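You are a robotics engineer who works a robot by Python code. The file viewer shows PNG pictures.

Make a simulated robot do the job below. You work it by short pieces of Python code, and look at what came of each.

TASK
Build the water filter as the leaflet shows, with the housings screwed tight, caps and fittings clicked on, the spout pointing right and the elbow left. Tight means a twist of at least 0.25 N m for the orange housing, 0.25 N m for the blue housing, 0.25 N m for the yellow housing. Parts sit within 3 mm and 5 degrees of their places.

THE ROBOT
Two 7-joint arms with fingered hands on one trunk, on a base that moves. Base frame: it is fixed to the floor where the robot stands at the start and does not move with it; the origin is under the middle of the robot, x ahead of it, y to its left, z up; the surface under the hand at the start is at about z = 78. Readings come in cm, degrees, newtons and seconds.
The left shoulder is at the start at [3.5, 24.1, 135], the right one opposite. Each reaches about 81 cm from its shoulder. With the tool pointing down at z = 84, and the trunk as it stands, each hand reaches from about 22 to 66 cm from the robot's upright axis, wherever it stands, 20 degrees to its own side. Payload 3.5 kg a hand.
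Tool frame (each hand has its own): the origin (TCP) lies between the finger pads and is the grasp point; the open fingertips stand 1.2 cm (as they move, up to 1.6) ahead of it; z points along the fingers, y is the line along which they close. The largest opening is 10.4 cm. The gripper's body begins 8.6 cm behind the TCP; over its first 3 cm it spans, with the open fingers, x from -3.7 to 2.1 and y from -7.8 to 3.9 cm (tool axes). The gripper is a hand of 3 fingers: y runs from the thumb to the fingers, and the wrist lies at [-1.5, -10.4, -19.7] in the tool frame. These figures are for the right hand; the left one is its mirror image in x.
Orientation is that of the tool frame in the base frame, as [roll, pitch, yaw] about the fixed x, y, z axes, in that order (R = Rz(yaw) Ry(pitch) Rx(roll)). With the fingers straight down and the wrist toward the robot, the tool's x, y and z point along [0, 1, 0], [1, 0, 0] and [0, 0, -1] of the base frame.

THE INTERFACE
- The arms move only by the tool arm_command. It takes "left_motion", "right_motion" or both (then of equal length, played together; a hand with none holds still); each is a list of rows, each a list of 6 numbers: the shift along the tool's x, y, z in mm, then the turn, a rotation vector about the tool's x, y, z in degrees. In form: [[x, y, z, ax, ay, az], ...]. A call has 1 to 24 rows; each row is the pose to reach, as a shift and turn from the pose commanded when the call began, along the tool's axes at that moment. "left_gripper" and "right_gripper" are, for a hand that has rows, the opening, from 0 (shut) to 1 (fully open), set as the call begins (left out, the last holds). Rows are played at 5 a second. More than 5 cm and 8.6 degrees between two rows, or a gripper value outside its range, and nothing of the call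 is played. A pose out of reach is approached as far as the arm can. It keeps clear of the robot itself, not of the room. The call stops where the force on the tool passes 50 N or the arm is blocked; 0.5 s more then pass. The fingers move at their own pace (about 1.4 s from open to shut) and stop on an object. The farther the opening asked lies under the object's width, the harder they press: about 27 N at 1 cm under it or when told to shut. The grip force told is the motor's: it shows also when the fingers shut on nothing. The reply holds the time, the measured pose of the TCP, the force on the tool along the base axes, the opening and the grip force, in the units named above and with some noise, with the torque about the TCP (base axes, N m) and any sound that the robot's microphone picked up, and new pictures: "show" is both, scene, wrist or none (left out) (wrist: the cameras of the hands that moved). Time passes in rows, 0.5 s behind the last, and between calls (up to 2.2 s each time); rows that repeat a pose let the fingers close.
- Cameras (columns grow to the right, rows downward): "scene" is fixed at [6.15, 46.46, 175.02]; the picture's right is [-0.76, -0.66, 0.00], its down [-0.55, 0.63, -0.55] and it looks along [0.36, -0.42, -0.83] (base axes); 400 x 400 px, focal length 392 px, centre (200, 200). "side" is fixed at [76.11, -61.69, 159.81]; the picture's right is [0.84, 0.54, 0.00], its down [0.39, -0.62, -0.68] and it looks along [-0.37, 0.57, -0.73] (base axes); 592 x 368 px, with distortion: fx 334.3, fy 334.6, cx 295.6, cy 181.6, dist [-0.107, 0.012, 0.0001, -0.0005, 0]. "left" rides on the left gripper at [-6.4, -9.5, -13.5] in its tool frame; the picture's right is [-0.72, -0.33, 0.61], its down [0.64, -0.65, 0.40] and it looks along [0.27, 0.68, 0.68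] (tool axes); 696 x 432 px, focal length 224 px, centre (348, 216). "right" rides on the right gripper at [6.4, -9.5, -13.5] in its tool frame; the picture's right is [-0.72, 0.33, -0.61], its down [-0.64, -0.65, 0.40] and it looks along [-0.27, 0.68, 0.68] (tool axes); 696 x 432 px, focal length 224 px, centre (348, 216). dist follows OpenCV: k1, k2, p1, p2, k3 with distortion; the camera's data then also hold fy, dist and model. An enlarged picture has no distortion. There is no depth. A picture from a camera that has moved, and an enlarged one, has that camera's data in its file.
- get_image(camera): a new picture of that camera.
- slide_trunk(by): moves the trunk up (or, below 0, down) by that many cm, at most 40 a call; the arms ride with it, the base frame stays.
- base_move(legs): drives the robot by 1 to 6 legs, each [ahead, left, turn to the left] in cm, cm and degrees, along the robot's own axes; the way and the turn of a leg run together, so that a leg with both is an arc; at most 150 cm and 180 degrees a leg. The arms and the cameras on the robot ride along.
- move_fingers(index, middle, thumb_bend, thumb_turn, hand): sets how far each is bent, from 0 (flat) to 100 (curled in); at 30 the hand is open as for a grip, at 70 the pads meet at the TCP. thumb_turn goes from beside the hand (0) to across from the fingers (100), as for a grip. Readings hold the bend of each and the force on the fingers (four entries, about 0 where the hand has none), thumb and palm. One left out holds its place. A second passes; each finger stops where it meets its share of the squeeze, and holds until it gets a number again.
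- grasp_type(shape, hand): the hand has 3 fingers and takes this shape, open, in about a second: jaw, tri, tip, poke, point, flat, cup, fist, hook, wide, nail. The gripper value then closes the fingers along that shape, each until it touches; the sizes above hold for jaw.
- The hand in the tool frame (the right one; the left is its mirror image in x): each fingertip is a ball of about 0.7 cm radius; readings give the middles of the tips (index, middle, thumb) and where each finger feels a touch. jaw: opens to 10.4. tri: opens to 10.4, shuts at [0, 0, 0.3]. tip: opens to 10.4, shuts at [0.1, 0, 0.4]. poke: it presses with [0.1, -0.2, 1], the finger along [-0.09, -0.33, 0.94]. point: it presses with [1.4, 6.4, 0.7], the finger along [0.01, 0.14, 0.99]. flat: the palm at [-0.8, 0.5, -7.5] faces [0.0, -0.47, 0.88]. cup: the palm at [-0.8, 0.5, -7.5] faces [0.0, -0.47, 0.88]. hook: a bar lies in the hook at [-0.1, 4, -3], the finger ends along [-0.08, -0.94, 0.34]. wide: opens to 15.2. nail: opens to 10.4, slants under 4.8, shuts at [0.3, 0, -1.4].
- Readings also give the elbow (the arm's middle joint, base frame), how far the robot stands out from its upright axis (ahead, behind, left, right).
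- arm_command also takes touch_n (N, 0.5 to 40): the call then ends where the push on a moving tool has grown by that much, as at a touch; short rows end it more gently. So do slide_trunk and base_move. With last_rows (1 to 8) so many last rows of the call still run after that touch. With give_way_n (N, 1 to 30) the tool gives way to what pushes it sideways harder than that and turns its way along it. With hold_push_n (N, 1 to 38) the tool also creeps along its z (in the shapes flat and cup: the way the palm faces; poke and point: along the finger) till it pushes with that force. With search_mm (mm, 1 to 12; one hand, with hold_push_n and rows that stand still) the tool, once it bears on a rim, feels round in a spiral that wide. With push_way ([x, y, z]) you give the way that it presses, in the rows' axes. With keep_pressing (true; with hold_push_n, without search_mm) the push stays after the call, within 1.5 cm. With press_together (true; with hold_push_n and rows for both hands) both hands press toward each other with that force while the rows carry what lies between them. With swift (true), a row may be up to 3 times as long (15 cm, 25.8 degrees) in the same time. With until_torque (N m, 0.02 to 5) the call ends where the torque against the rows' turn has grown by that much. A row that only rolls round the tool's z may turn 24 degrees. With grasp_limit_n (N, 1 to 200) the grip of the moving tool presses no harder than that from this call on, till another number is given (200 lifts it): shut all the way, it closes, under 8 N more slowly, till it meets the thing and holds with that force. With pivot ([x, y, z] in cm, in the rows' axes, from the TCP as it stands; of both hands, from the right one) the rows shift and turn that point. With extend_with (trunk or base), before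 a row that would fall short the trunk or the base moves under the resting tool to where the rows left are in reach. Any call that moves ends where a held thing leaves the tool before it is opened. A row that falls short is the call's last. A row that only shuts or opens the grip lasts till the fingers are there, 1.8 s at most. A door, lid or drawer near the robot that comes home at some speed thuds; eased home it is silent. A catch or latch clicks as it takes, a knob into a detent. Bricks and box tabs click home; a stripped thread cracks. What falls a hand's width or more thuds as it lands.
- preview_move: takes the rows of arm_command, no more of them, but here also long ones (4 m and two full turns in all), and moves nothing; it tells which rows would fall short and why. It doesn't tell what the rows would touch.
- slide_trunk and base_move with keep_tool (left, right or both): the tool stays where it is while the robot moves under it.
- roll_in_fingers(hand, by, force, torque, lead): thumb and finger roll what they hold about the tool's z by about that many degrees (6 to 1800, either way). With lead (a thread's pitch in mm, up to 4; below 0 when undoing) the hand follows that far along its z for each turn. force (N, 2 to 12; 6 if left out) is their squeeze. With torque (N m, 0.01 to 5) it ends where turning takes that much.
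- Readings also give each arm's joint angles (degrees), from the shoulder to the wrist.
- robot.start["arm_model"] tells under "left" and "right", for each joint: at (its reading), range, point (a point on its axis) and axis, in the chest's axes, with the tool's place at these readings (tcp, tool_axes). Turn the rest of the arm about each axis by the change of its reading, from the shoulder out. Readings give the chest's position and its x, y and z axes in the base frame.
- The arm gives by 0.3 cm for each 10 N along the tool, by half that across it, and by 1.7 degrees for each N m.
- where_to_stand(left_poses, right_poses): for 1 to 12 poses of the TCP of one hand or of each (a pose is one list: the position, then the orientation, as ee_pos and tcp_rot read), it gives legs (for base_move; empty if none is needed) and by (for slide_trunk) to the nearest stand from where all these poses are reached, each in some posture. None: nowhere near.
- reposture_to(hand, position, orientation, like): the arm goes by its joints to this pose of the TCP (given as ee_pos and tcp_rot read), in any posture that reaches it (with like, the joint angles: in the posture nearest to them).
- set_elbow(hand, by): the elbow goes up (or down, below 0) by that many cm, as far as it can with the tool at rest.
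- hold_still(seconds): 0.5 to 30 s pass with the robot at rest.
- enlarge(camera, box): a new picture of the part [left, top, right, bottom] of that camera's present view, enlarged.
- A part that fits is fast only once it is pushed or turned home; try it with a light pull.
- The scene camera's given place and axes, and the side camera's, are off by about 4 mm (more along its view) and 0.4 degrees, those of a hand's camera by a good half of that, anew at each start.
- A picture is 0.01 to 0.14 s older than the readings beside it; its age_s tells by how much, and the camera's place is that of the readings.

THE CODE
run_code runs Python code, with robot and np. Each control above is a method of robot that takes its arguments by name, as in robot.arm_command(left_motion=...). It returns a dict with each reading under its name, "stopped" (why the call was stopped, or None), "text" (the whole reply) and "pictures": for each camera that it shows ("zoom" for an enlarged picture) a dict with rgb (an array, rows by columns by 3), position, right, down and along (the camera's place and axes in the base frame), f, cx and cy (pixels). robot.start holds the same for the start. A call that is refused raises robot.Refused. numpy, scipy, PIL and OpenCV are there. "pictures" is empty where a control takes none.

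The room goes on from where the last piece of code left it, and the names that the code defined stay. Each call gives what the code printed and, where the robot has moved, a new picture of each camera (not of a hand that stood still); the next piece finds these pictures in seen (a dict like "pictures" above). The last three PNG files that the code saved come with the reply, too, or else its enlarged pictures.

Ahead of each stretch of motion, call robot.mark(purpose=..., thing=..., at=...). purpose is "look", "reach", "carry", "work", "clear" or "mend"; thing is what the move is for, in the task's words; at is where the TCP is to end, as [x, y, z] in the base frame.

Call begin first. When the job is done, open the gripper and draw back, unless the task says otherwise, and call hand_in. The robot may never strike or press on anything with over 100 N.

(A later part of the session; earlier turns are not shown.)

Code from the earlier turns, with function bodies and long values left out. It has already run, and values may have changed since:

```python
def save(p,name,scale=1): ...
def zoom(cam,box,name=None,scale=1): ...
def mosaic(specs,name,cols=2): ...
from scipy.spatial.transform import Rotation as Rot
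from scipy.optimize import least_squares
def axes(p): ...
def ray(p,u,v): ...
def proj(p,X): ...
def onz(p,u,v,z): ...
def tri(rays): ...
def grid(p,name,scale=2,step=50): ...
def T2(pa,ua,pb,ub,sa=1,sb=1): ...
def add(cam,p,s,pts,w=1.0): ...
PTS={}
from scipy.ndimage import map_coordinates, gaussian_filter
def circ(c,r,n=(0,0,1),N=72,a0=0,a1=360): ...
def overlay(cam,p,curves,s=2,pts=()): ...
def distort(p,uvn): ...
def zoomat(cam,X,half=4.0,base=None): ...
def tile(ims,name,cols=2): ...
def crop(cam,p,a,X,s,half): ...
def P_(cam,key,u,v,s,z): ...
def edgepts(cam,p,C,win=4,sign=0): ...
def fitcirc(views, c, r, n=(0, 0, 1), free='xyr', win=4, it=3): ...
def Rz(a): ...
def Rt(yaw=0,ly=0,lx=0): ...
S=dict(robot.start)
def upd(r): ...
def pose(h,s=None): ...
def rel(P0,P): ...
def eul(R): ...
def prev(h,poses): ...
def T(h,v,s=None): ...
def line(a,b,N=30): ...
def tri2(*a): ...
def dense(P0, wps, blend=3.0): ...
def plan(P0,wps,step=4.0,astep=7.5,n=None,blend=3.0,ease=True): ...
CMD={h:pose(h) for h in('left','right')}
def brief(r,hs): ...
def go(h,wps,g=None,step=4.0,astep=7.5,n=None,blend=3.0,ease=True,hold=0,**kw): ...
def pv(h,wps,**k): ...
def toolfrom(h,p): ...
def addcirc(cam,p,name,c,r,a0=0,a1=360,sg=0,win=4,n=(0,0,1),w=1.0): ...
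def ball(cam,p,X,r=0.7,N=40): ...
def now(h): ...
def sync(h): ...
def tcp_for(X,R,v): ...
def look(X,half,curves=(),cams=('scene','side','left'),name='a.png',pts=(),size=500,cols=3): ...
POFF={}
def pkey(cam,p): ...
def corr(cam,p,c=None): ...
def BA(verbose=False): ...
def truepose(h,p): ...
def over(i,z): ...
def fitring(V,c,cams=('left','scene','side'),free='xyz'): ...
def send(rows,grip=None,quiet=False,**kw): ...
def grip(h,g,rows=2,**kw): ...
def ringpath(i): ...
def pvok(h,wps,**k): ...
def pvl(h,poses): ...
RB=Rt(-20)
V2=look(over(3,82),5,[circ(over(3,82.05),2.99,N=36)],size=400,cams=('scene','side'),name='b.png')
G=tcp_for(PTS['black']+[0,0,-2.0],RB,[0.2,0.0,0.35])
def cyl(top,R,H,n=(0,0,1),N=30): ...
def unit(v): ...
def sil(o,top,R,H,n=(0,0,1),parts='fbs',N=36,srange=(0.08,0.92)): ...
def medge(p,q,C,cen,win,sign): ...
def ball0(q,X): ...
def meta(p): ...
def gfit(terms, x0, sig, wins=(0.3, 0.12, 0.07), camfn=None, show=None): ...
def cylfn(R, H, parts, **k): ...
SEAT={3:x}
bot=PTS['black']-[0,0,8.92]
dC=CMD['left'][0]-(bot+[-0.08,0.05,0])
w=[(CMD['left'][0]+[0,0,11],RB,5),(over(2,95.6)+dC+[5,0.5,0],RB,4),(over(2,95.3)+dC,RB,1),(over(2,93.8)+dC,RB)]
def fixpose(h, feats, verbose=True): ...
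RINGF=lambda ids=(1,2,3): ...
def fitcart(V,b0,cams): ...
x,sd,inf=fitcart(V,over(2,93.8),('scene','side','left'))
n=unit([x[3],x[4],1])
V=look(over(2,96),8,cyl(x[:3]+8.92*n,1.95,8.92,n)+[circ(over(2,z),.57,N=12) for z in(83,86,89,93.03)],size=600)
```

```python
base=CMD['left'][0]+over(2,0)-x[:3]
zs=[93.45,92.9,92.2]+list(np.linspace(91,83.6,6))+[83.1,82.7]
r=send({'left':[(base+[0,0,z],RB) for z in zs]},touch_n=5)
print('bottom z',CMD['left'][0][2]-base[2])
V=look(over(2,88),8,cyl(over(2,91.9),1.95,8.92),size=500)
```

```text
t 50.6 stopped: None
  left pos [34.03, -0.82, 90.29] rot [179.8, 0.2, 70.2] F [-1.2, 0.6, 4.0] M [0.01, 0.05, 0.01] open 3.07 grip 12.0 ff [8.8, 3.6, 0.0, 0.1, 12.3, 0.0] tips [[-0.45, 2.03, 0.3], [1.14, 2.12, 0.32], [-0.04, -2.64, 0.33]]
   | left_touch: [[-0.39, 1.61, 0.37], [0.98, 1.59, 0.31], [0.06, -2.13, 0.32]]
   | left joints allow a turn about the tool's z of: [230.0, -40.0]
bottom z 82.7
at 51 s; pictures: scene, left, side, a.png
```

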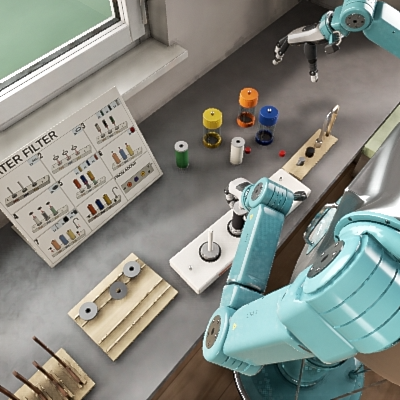

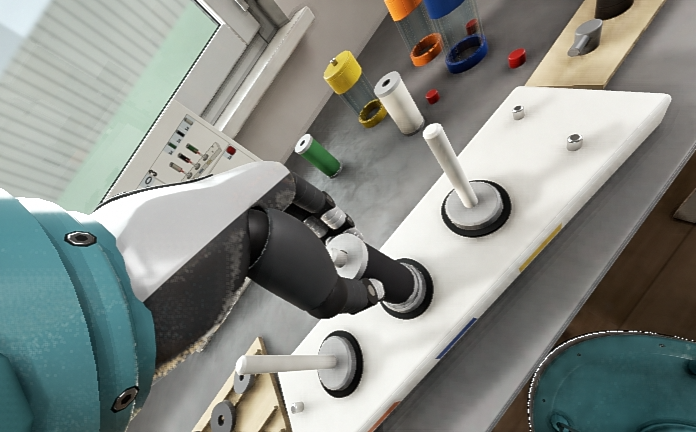

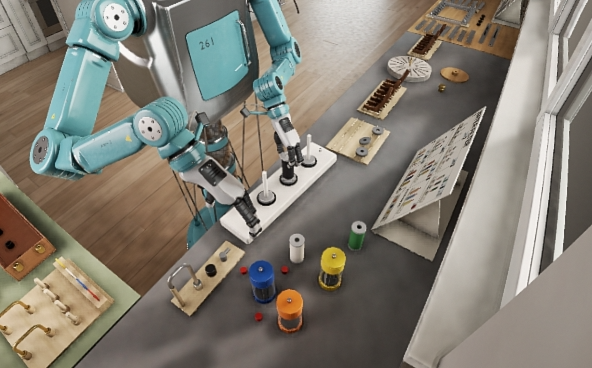

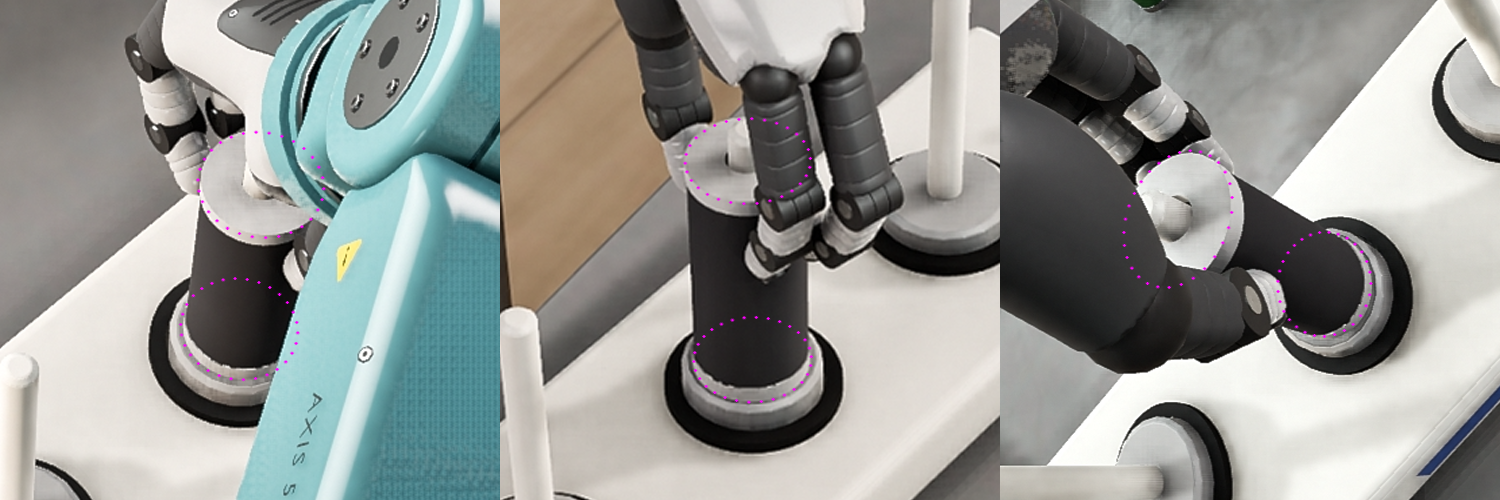

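```python
def go2(wl,wr,gl=None,gr=None,step=4.0,astep=7.5,**kw):
    n=max(len(plan(CMD['left'],wl,step,astep)),len(plan(CMD['right'],wr,step,astep)))
    rows={'left':plan(CMD['left'],wl,step,astep,n),'right':plan(CMD['right'],wr,step,astep,n)}
    t=robot.preview_move(**{h+'_motion':[[float(x) for x in rel(CMD[h],P)] for P in ps] for h,ps in rows.items()})['text']
    assert t.startswith('every row'),t
    g={}
    if gl is not None:g['left']=gl
    if gr is not None:g['right']=gr
    return send(rows,g,**kw)
robot.mark(purpose='clear',thing='black cartridge',at=list(map(float,CMD['left'][0])))
grip('left',0.57,1,quiet=True)
RW=Rt(20); c=CMD['left'][0]
G=tcp_for(PTS['white']+[0,0,-2.0],RW,[-0.2,0.0,0.35])
robot.mark(purpose='reach',thing='white cartridge',at=list(map(float,G)))
go2([(c+[0,0,8],RB,3),(np.array([43,16,98]),RB,5),(PTS['d1']+[0,0,10],RB)],[(G+[-1,-1,12],RW,4),(G+[0,0,6],RW,2),(G,RW)],gr=0.52)
V=look(PTS['white']-[0,0,3],7,cyl(PTS['white'],1.95,8.9),size=600,cams=('scene','side','right'),pts=list(CMD['right'][0]+np.array(S['right_fingertips'])@RW.T))
```

```text
t 55.3 stopped: None
  left pos [47.73, 26.68, 90.11] rot [179.9, 0.2, 70.2] F [-0.4, -0.1, 0.0] M [-0.05, -0.01, 0.0] open 5.93 grip 0.1 ff [0.0, 0.1, 0.0, 0.0, 0.0, 0.1] tips [[-0.59, 3.66, 0.4], [1.11, 3.6, 0.38], [0.01, -3.83, 0.33]]
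  right pos [50.4, -20.96, 85.5] rot [-180.0, -0.2, 109.7] F [-0.3, 0.0, -0.7] M [0.0, 0.0, -0.02] open 5.27 grip 0.2 ff [0.0, 0.1, 0.1, 0.0, 0.0, 0.0] tips [[0.69, 3.4, 0.43], [-1.14, 3.43, 0.4], [-0.01, -3.47, 0.24]]
   | left joints allow a turn about the tool's z of: [100.0, -170.0]
   | right joints allow a turn about the tool's z of: [120.0, -70.0]
at 55 s; pictures: scene, right, left, side, a.png
```

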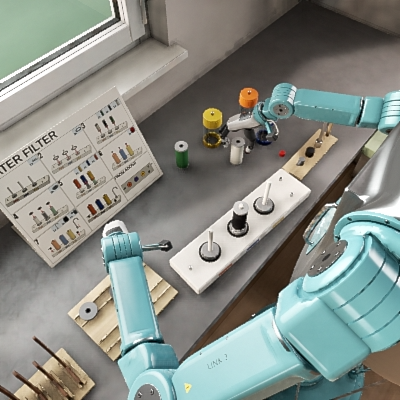

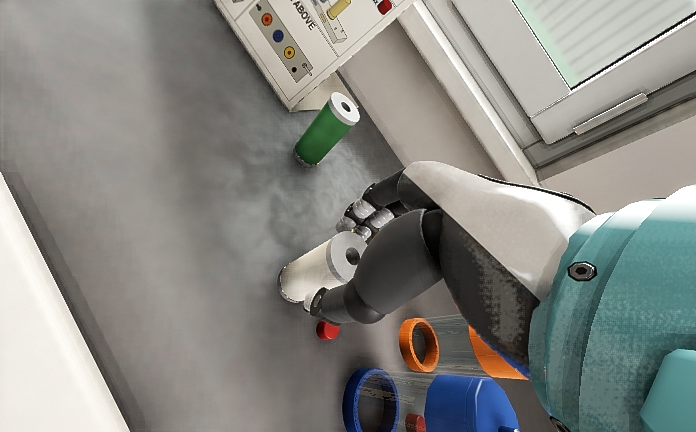

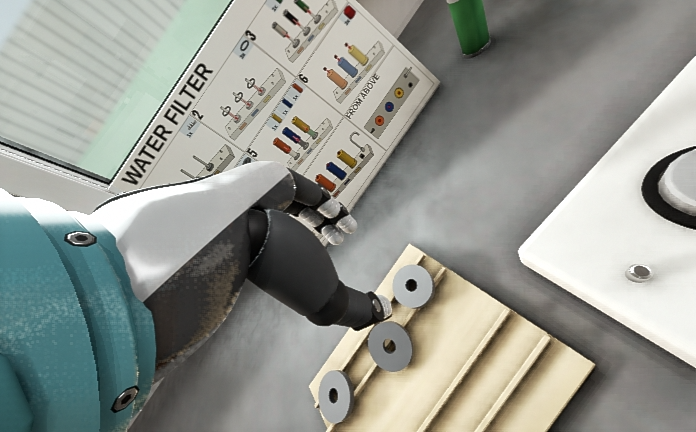

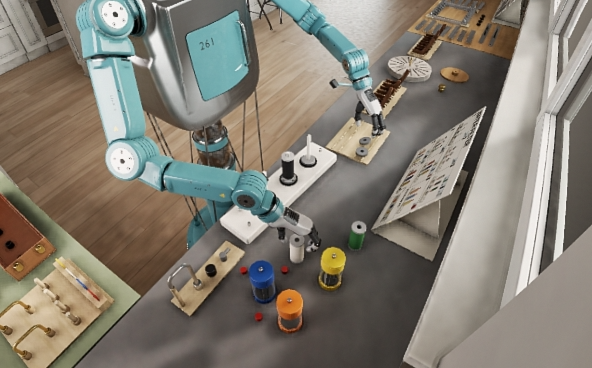

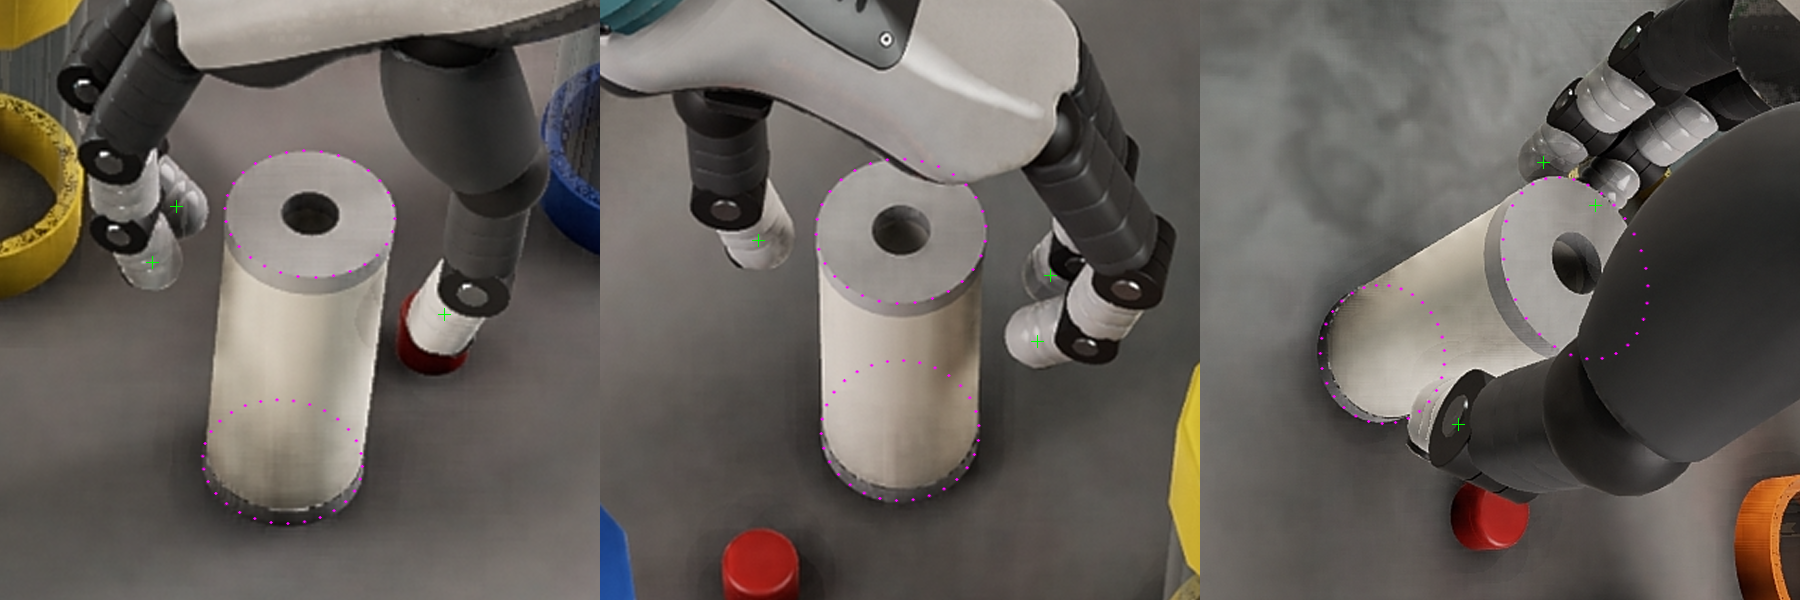

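```python
r=grip('right',0.0,2,grasp_limit_n=12)
V={c:zoomat(c,PTS['white']-[0,0,4],7) for c in('scene','side')}
x,sd,inf=fitcart(V,PTS['white']-[0,0,8.92],('scene','side')); print(x,inf)
dC=CMD['right'][0]-x[:3]; print(dC)
assert 2.6<S['right_opening']<3.4 and abs(x[3])<.02 and abs(x[4])<.02
w=[(CMD['right'][0]+[0,0,12],RW,6),(over(1,95.8)+dC+[3,-6,0],RW,5),(over(1,95.3)+dC,RW,1),(over(1,93.8)+dC,RW)]
if pvok('right',w):
    robot.mark(purpose='carry',thing='white cartridge',at=list(map(float,over(1,82.95)+dC)))
    go('right',w)
    fixpose('right',RINGF((1,2,3)))
    V={c:zoomat(c,over(1,97),8) for c in('scene','side','right')}
    x,sd,inf=fitcart(V,over(1,93.8),('scene','side','right')); print(x,sd,inf,over(1,0))
    n=unit([x[3],x[4],1])
    V=look(over(1,96),8,cyl(x[:3]+8.92*n,1.95,8.92,n)+[circ(over(1,z),.57,N=12) for z in(83,86,89,93.03)],size=600,cams=('scene','side','right'))
```

```text
t 57.0 stopped: None
  right pos [50.38, -20.99, 85.5] rot [-180.0, -0.2, 109.7] F [-0.6, 0.8, -0.3] M [0.0, -0.01, 0.0] open 3.16 grip 11.9 ff [6.4, 4.4, 0.1, 0.0, 10.8, 0.0] tips [[0.6, 2.21, 0.43], [-1.12, 2.18, 0.37], [0.07, -2.42, 0.24]]
   | left_mean force: [0.0, 0.21, 0.1]
   | right_mean force: [-0.02, 0.03, -0.15]
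   | right_touch: [[0.5, 1.74, 0.42], [-0.95, 1.79, 0.36], [-0.02, -1.93, 0.24]]
   | right joints allow a turn about the tool's z of: [120.0, -70.0]
[ 50.491 -21.363  78.043   0.003  -0.007] [('scene', 44, 69), ('scene', 41, 61), ('side', 57, 62), ('side', 49, 65)]
[-0.017  0.196  7.28 ]
t 60.2 stopped: None
  right pos [34.96, 10.22, 101.21] rot [179.9, 0.0, 110.0] F [0.2, 0.3, -0.7] M [0.01, 0.01, 0.01] open 3.11 grip 11.6 ff [6.6, 4.9, 0.1, 0.0, 11.5, 0.1] tips [[0.6, 2.21, 0.43], [-1.12, 2.18, 0.37], [-0.02, -2.46, 0.26]]
   | right_touch: [[0.51, 1.64, 0.38], [-1.04, 1.79, 0.39], [-0.07, -1.89, 0.26]]
   | right joints allow a turn about the tool's z of: [20.0, -160.0]
cam offset [ 0.081 -0.063 -0.168  0.011  0.029  0.056] sd [0.037 0.038 0.025] [(67, 67), (55, 55)] tcp-cmd [ 0.1   -0.066 -0.073] rot [ 0.029 -0.14   0.098]
[35.075  9.746 93.789  0.006  0.007] [0.005 0.006 0.006 0.001 0.001] [('scene', 62, 65), ('scene', 35, 59), ('side', 37, 72), ('side', 29, 66), ('right', 38, 49), ('right', 34, 47)] [34.966  9.945  0.   ]
at 60 s; pictures: scene, right, side, a.png
```

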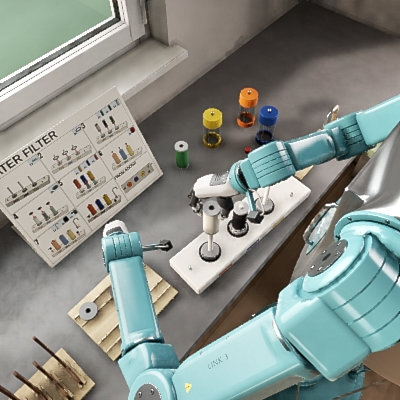

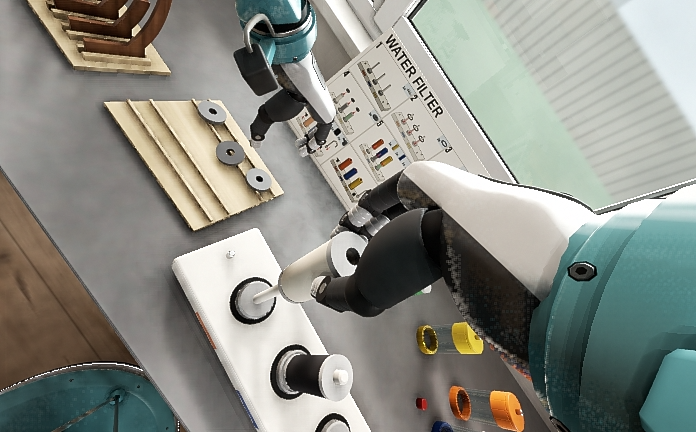

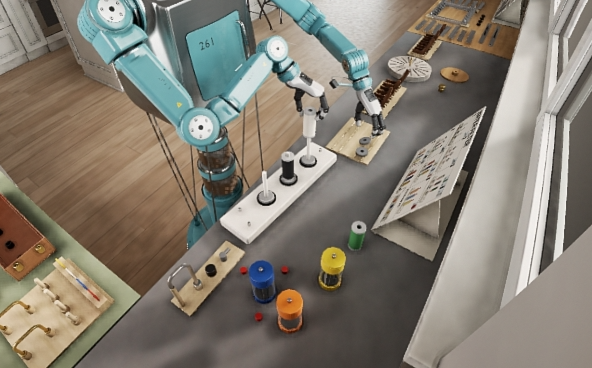

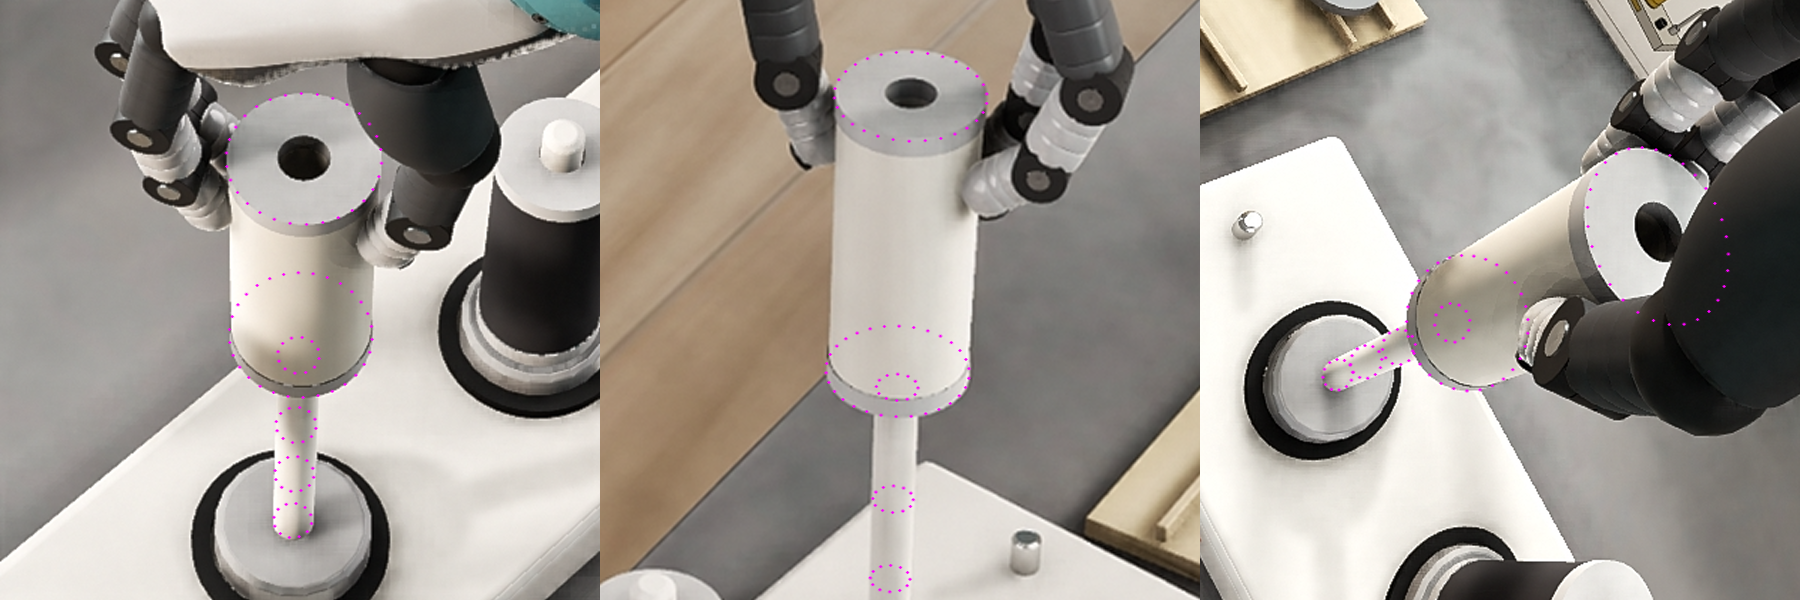

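```python
base=CMD['right'][0]+over(1,0)-x[:3]+[0.01,0,0]
zs=[93.5,92.9,92.2]+list(np.linspace(91,83.6,6))+[83.1,82.75]
r=send({'right':[(base+[-x[3]*.5*(93-z),-x[4]*.5*(93-z),z],RW) for z in zs]},touch_n=5)
print('bottom z',CMD['right'][0][2]-base[2])
V=look(over(1,88),8,cyl(over(1,91.9),1.95,8.92),size=400,cams=('scene','side','right'))
for yaw in(0,5,10):
  for dz in (2.0,1.3):
    R=Rt(yaw)
    print(yaw,dz,pvl('right',[(CMD['right'][0]+[0,0,8],RW),([62.3,-8.9,94],R),([62.3,-8.9,87.35-dz],R),([62.3,-8.9,102],R),(over(3,102),R),(over(3,90),R)]))
```

```text
t 65.6 stopped: stopped in row 11 (right hand): the force on the tool changed by as much as was asked; the commanded pose now lies on the row's line, as far along as the tool got
  right pos [34.83, 10.26, 90.31] rot [180.0, -0.2, 110.2] F [0.1, -0.6, 1.5] M [0.01, -0.01, -0.02] open 3.11 grip 12.1 ff [6.7, 5.0, 0.0, 0.0, 11.7, 0.0] tips [[0.6, 2.21, 0.43], [-1.12, 2.18, 0.37], [-0.02, -2.46, 0.26]]
   | right_touch: [[0.56, 1.68, 0.38], [-1.07, 1.77, 0.41], [-0.2, -1.89, 0.28]]
   | right joints allow a turn about the tool's z of: [20.0, -140.0]
   | stopped in row 11 (right hand): the force on the tool changed by as much as was asked; the commanded pose now lies on the row's line, as far along as the tool got
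bottom z 82.988
0 2.0 every row is in reach
0 1.3 every row is in reach
5 2.0 every row is in reach
5 1.3 every row is in reach
10 2.0 every row is in reach
10 1.3 every row is in reach
at 66 s; pictures: scene, right, side, a.png
```

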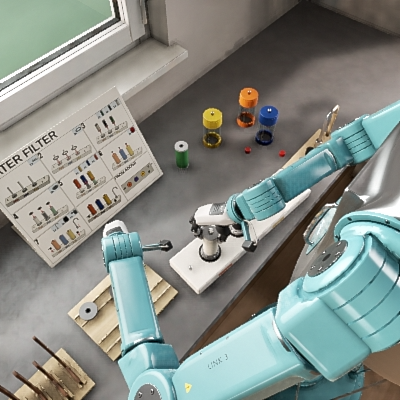

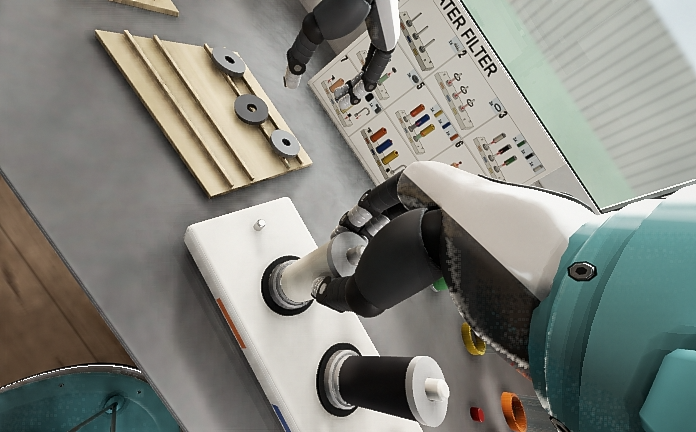

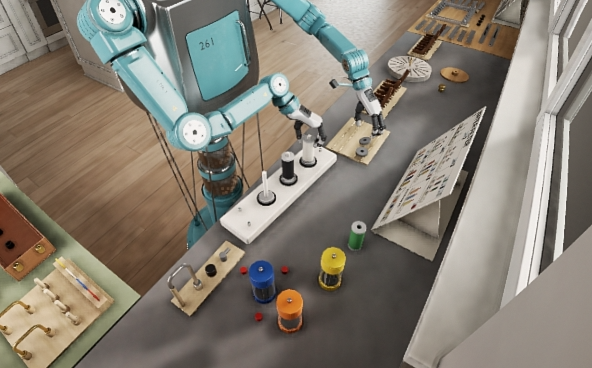

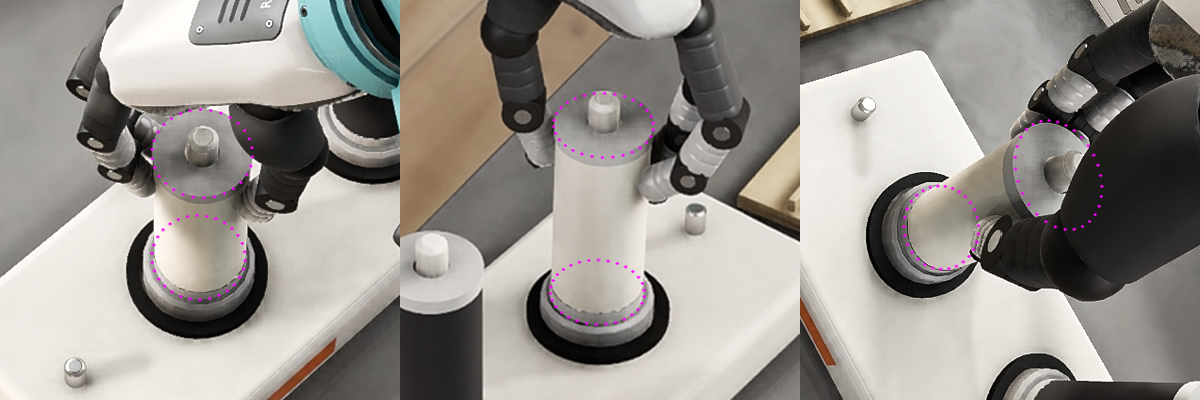

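```python
sc0=corr('scene',robot.start['pictures']['scene']); print('leaflet corner',onz(sc0,163,175,78.1),onz(sc0,53,268,78.1))
robot.mark(purpose='clear',thing='white cartridge',at=list(map(float,CMD['right'][0])))
grip('right',0.55,1,quiet=True)
RG=Rt(10); c=CMD['right'][0]
G=tcp_for(PTS['green']+[0,0,-1.8],RG,[-0.2,0.0,0.35])
robot.mark(purpose='reach',thing='green cartridge',at=list(map(float,G)))
w=[(c+[0,0,7.5],RW,3),(G+[-4,1,11],RG,5),(G+[0,0,6],RG,2),(G,RG)]
if pvok('right',w):
    go('right',w)
    V=look(PTS['green']-[0,0,3],7,cyl(PTS['green'],1.95,8.9),size=500,cams=('scene','side','right'),pts=list(CMD['right'][0]+np.array(S['right_fingertips'])@RG.T))
    print(S['chest position'],S['right_joint angles'])
```

```text
leaflet corner [64.168 -1.992 78.1  ] [64.699 39.686 78.1  ]
t 70.4 stopped: None
  right pos [62.18, -8.63, 85.57] rot [179.6, 0.0, 100.0] F [-0.4, -1.0, 0.2] M [0.0, 0.03, 0.0] open 5.54 grip 0.0 ff [0.0, 0.0, 0.0, 0.0, 0.1, 0.0] tips [[0.69, 3.54, 0.35], [-1.2, 3.67, 0.31], [-0.01, -3.62, 0.28]]
   | right joints allow a turn about the tool's z of: [0.0, 0.0]
[1.41, 0.05, 135.0] [59.9, -10.1, -58.6, 4.7, 41.0, -24.2, 13.1]
at 70 s; pictures: scene, right, side, a.png
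```

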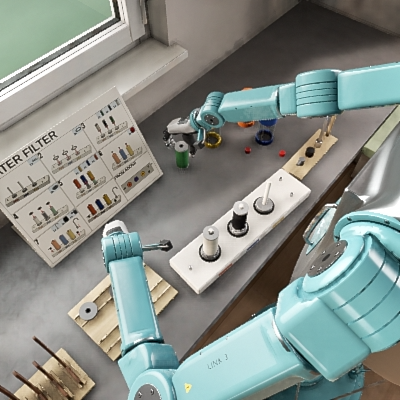

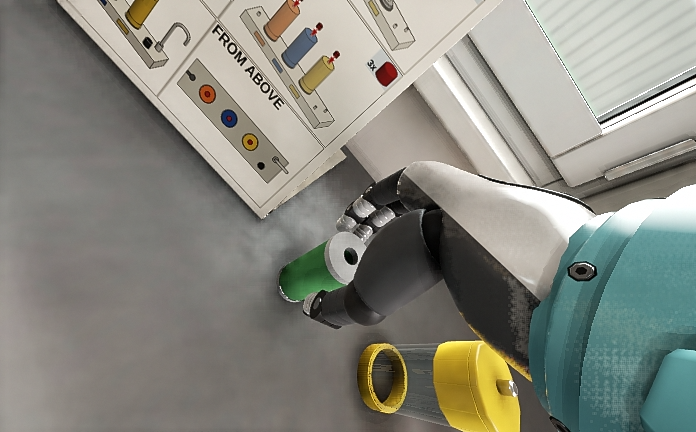

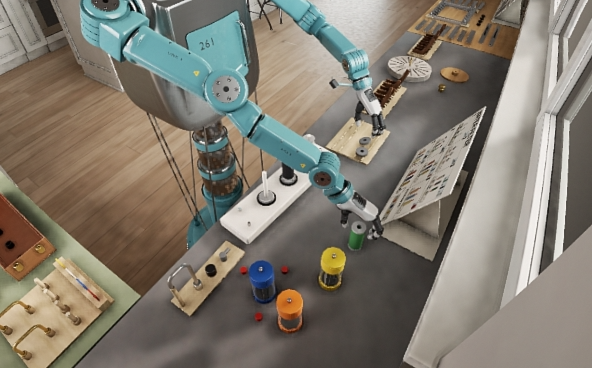

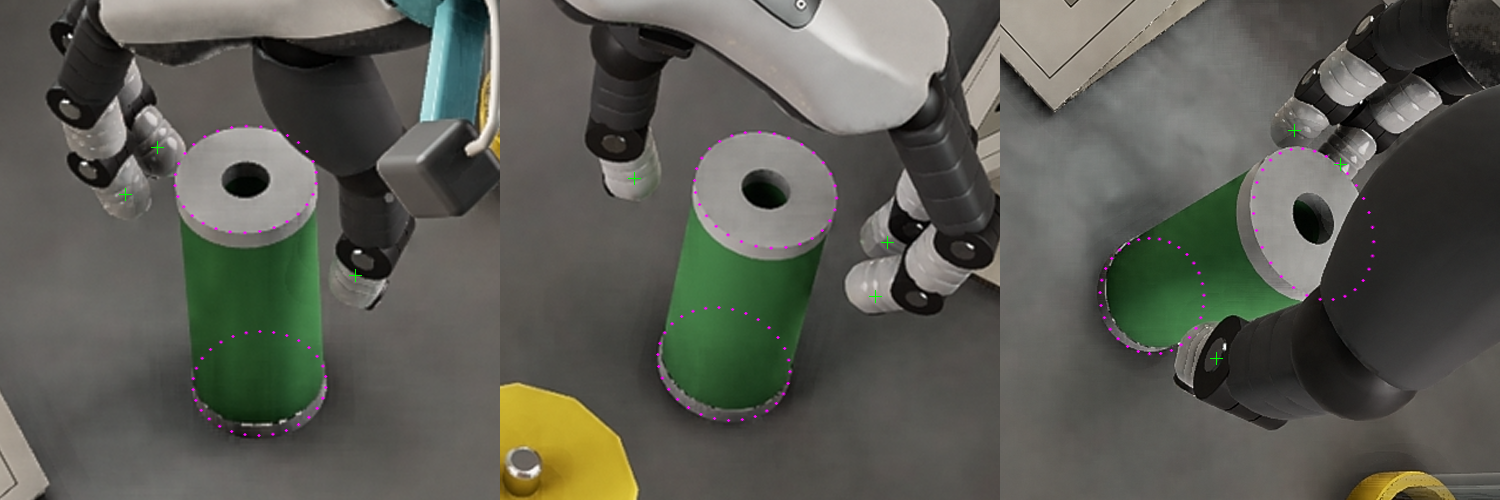

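```python
r=grip('right',0.0,2,grasp_limit_n=12)
V={c:zoomat(c,PTS['green']-[0,0,4],7) for c in('scene','side')}
x,sd,inf=fitcart(V,PTS['green']-[0,0,8.92],('scene','side')); print(x,inf)
dC=CMD['right'][0]-x[:3]; print(dC)
assert 2.6<S['right_opening']<3.4 and abs(x[3])<.025 and abs(x[4])<.025
dC=np.array([-0.06,0.2,dC[2]])
w=[(CMD['right'][0]+[-1,0,11],RG,6),(over(3,95.8)+dC+[7,0,0],Rt(18),5),(over(3,95.3)+dC,RW,1),(over(3,93.8)+dC,RW)]
if pvok('right',w):
    robot.mark(purpose='carry',thing='green cartridge',at=list(map(float,over(3,82.95)+dC)))
    go('right',w)
    fixpose('right',RINGF((1,2,3)))
    V={c:zoomat(c,over(3,97),8) for c in('scene','side','right')}
    x,sd,inf=fitcart(V,over(3,93.8),('scene','side','right')); print(x,sd,inf,over(3,0))
    n=unit([x[3],x[4],1])
    V=look(over(3,96),8,cyl(x[:3]+8.92*n,1.95,8.92,n)+[circ(over(3,z),.57,N=12) for z in(83,86,89,93.03)],size=600,cams=('scene','side','right'))
```

```text
t 72.4 stopped: None
  right pos [62.15, -8.64, 85.59] rot [179.7, 0.1, 100.0] F [-0.8, 0.2, 0.4] M [-0.02, -0.02, -0.01] open 3.23 grip 11.7 ff [6.2, 3.2, 0.0, 0.0, 10.0, 0.0] tips [[0.69, 2.11, 0.42], [-1.08, 2.45, 0.42], [0.03, -2.4, 0.3]]
   | left_mean force: [0.14, 0.09, -0.07]
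   | right_mean force: [0.05, 0.04, -0.1]
   | right_touch: [[0.41, 1.71, 0.36], [-0.99, 1.87, 0.49], [0.06, -1.83, 0.32]]
   | right joints allow a turn about the tool's z of: [0.0, 0.0]
[62.199 -9.122 78.035  0.005  0.006] [('scene', 21, 48), ('scene', 19, 61), ('side', 66, 70), ('side', 38, 62)]
[0.11  0.311 7.499]
12 rows: right hand would fall short: row 1, 2, 3, 4, 5, 6, 7, 8, 9, 10, 11, 12 (row 1: joint 4 at its end (1 is at the shoulder); short by 1.5 cm and 0.0 degrees; another posture of the arm reaches the last pose; with extend_with the robot looks for a place from which the rows are in reach)
right fingertips at the last pose, as now bent (base frame): [[34.4, -9.2, 101.0], [35.3, -10.8, 101.0], [30.4, -11.4, 101.1]]
at 72 s; pictures: scene, right, side, 330_zoom.png, 332_zoom.png
```

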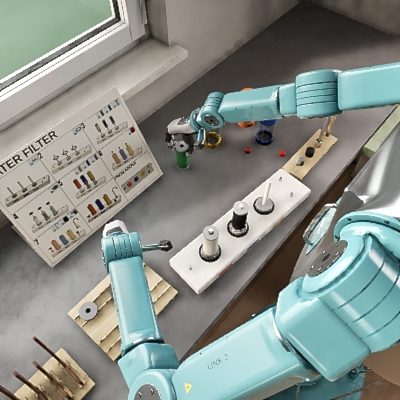

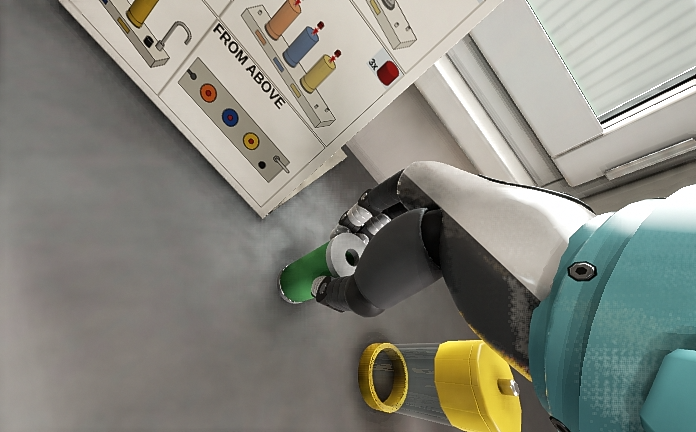

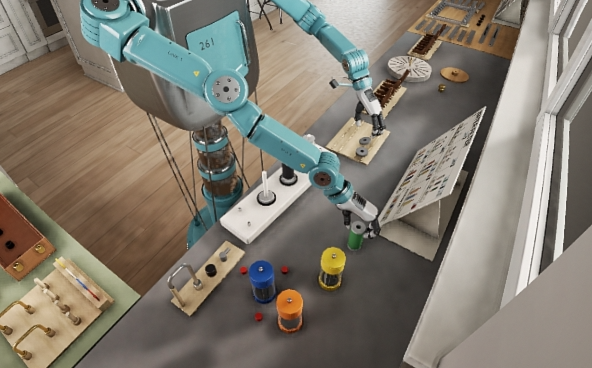

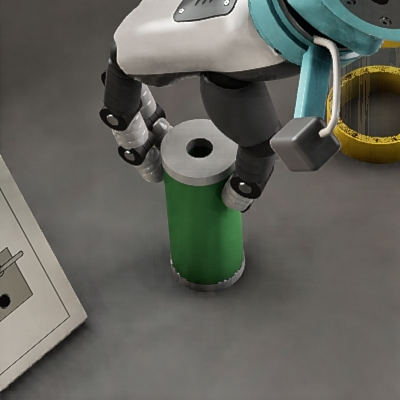

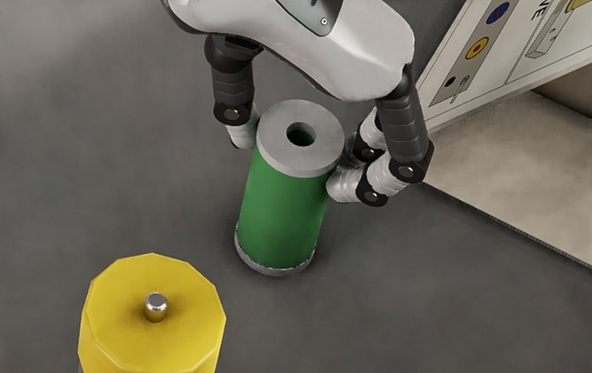

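```python
c=CMD['right'][0]; print(S['right_joint angles'],S['right_elbow'])
for nm,ps in dict(up_small=[c+[0,0,z] for z in(.2,.5,1,2,4,8,12)],up=[c+[0,0,z] for z in(2,6,10)],back=[c+[-z*.5,0,z] for z in(.5,1,2,4,8,12)],backr=[c+[-z*.7,-.2*z,z] for z in(.5,1,2,4,8,12)],big=[c+[0,0,12]]).items():
    print(nm,pvl('right',[(p,RG) for p in ps]))
```

```text
[59.8, -10.1, -58.6, 4.8, 40.8, -24.2, 13.2] [29.02, -16.42, 120.24]
up_small every row is in reach
up right hand would fall short: row 1, 2, 3 (row 1: joint 4 at its end (1 is at the shoulder); short by 1.1 cm and 0.0 degrees; another posture of the arm reaches the last pose; with extend_with the robot looks for a place from which the rows are in reach)
back right hand would fall short: row 2, 3, 4, 5, 6 (row 2: joint 4 at its end (1 is at the shoulder); short by 0.7 cm and 0.0 degrees; another posture of the arm reaches the last pose; with extend_with the robot looks for a place from which the rows are in reach)
backr right hand would fall short: row 2, 3, 4, 5, 6 (row 2: joint 4 at its end (1 is at the shoulder); short by 0.9 cm and 0.0 degrees; another posture of the arm reaches the last pose; with extend_with the robot looks for a place from which the rows are in reach)
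big right hand would fall short: row 1 (row 1: joint 4 at its end (1 is at the shoulder); short by 11.1 cm and 0.0 degrees; another posture of the arm reaches the last pose; with extend_with the robot looks for a place from which the rows are in reach)
at 72 s; pictures: scene, side
```

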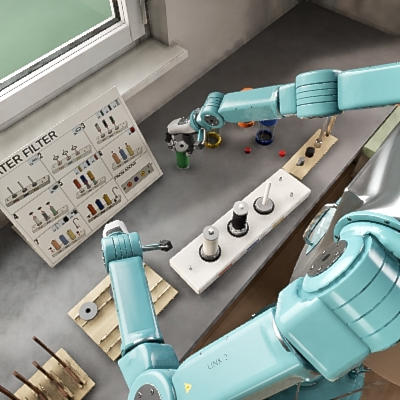

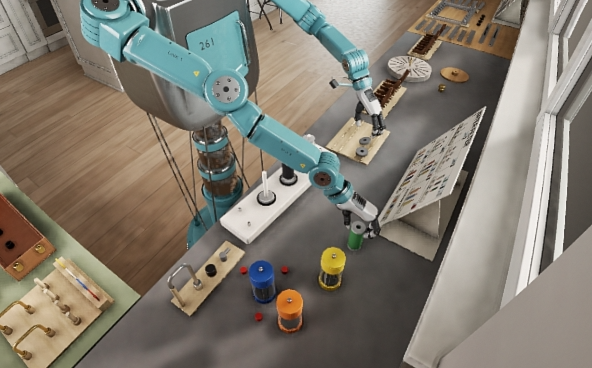

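```python
def okrows(h,ps):
    t=robot.preview_move(**{h+'_motion':[[float(x) for x in rel(CMD[h],P)] for P in ps]})['text']
    if not t.startswith('every row'): print(t)
    return t.startswith('every row')
c=CMD['right'][0]
pre=[(c+[0,0,z],RG) for z in(.2,.5,1,2,4)]
w=[(c+[-1,0,12],RG,5),(over(3,95.8)+dC+[7,0,0],Rt(18),5),(over(3,95.3)+dC,RW,1),(over(3,93.8)+dC,RW)]
ps=pre+plan(pre[-1],w)
if okrows('right',ps):
    robot.mark(purpose='carry',thing='green cartridge',at=list(map(float,over(3,82.95)+dC)))
    send({'right':ps})
    fixpose('right',RINGF((1,2,3)))
    V={c:zoomat(c,over(3,97),8) for c in('scene','side','right')}
    x,sd,inf=fitcart(V,over(3,93.8),('scene','side','right')); print(x,sd,inf,over(3,0))
    n=unit([x[3],x[4],1])
    V=look(over(3,96),8,cyl(x[:3]+8.92*n,1.95,8.92,n)+[circ(over(3,z),.57,N=12) for z in(83,86,89,93.03)],size=600,cams=('scene','side','right'))
```

```text
t 75.9 stopped: None
  right pos [32.67, -10.54, 101.45] rot [-180.0, 0.1, 109.9] F [-0.4, 0.1, -0.4] M [0.0, -0.01, 0.01] open 3.17 grip 12.1 ff [6.0, 4.2, 0.0, 0.0, 9.9, 0.1] tips [[0.69, 2.11, 0.42], [-1.04, 2.41, 0.3], [-0.03, -2.38, 0.32]]
   | right_touch: [[0.46, 1.7, 0.37], [-1.03, 1.91, 0.35], [-0.09, -1.97, 0.3]]
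   | right joints allow a turn about the tool's z of: [30.0, -250.0]
cam offset [ 0.094  0.028  0.01  -0.091  0.083  0.038] sd [0.036 0.033 0.021] [(55, 55), (56, 56), (67, 67)] tcp-cmd [-0.058 -0.006  0.006] rot [-0.256 -0.074 -0.177]
[ 32.712 -11.105  93.941   0.007   0.007] [0.007 0.007 0.006 0.001 0.001] [('scene', 69, 70), ('scene', 28, 66), ('side', 36, 67), ('side', 24, 67), ('right', 15, 39), ('right', 21, 31)] [ 32.742 -10.898   0.   ]
at 76 s; pictures: scene, right, side, a.png
```

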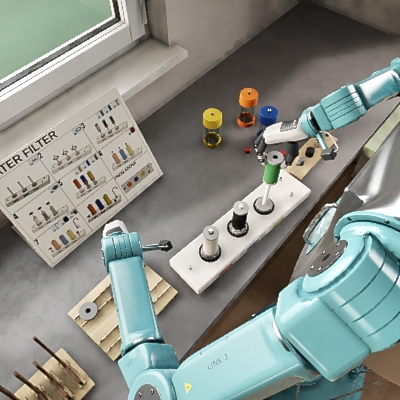

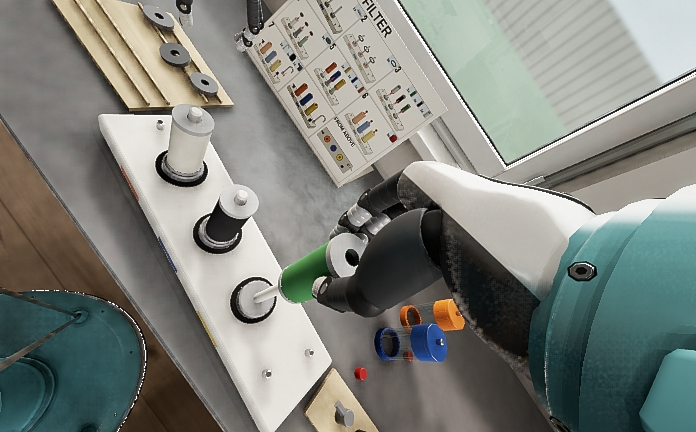

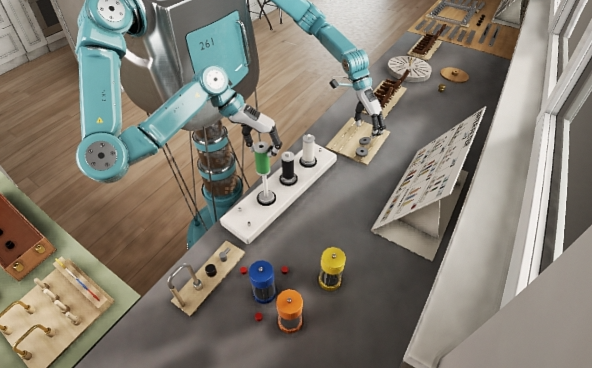

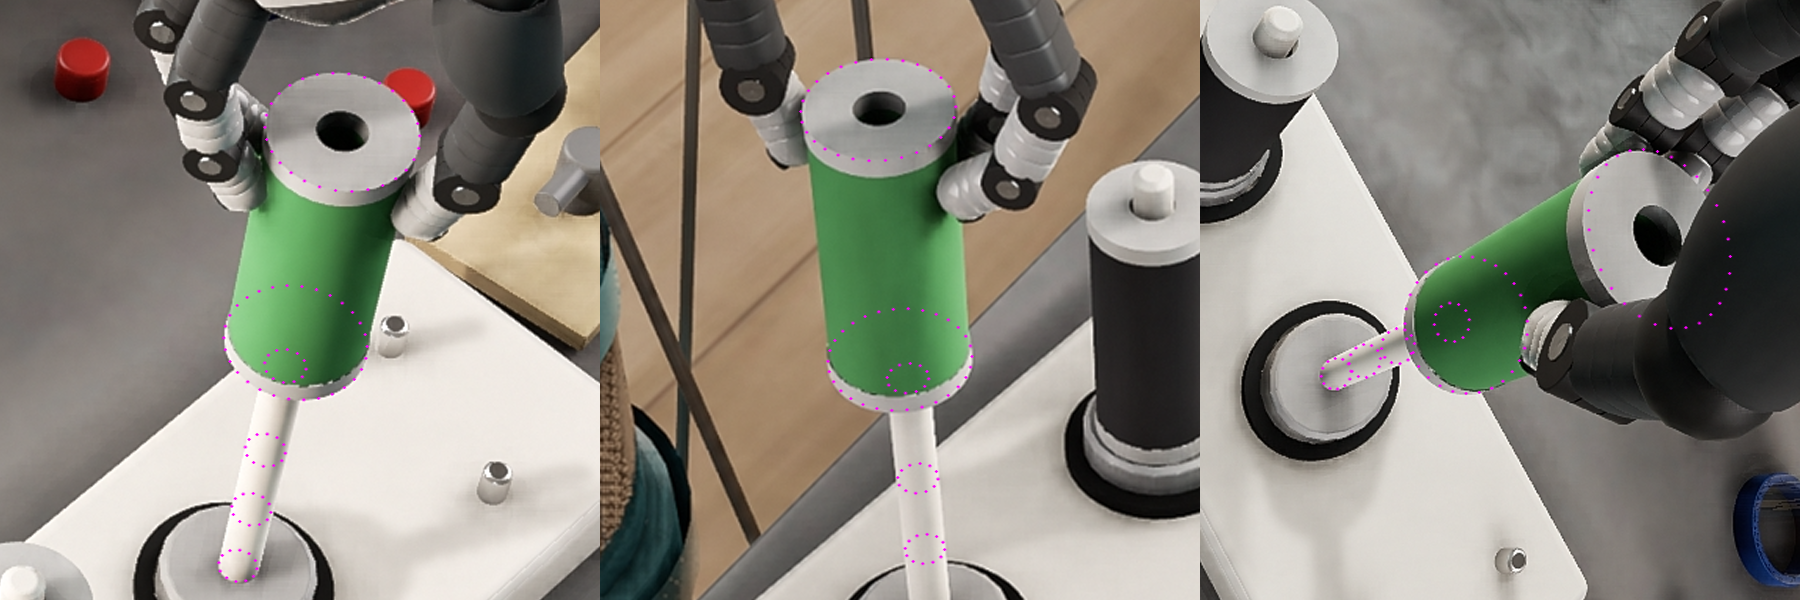

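```python
base=CMD['right'][0]+over(3,0)-x[:3]
zs=[93.5,92.9,92.2]+list(np.linspace(91,83.6,6))+[83.1,82.75]
r=send({'right':[(base+[-x[3]*.5*(93-z),-x[4]*.5*(93-z),z],RW) for z in zs]},touch_n=5)
print('bottom z',CMD['right'][0][2]-base[2])
V=look(over(3,88),8,cyl(over(3,91.9),1.95,8.92),size=400,cams=('scene','side','right'))
for d in('d1','d2','d3'): print(PTS[d])
```

```text
t 81.2 stopped: stopped in row 11 (right hand): the force on the tool changed by as much as was asked; the commanded pose now lies on the row's line, as far along as the tool got
  right pos [32.63, -10.46, 90.62] rot [180.0, 0.1, 110.0] F [-0.4, 0.9, 0.4] M [-0.01, -0.03, -0.01] open 3.19 grip 12.7 ff [6.2, 3.6, 0.0, 0.1, 10.5, 0.0] tips [[0.58, 1.96, 0.37], [-1.06, 2.26, 0.27], [0.05, -2.39, 0.29]]
   | right_touch: [[0.4, 1.65, 0.38], [-0.96, 1.81, 0.26], [-0.01, -1.84, 0.33]]
   | right joints allow a turn about the tool's z of: [80.0, -260.0]
   | stopped in row 11 (right hand): the force on the tool changed by as much as was asked; the commanded pose now lies on the row's line, as far along as the tool got
bottom z 83.15499999999999
[47.682 26.544 80.228]
[45.618 32.841 80.142]
[47.722 41.156 80.233]
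at 81 s; pictures: scene, right, side, a.png
```

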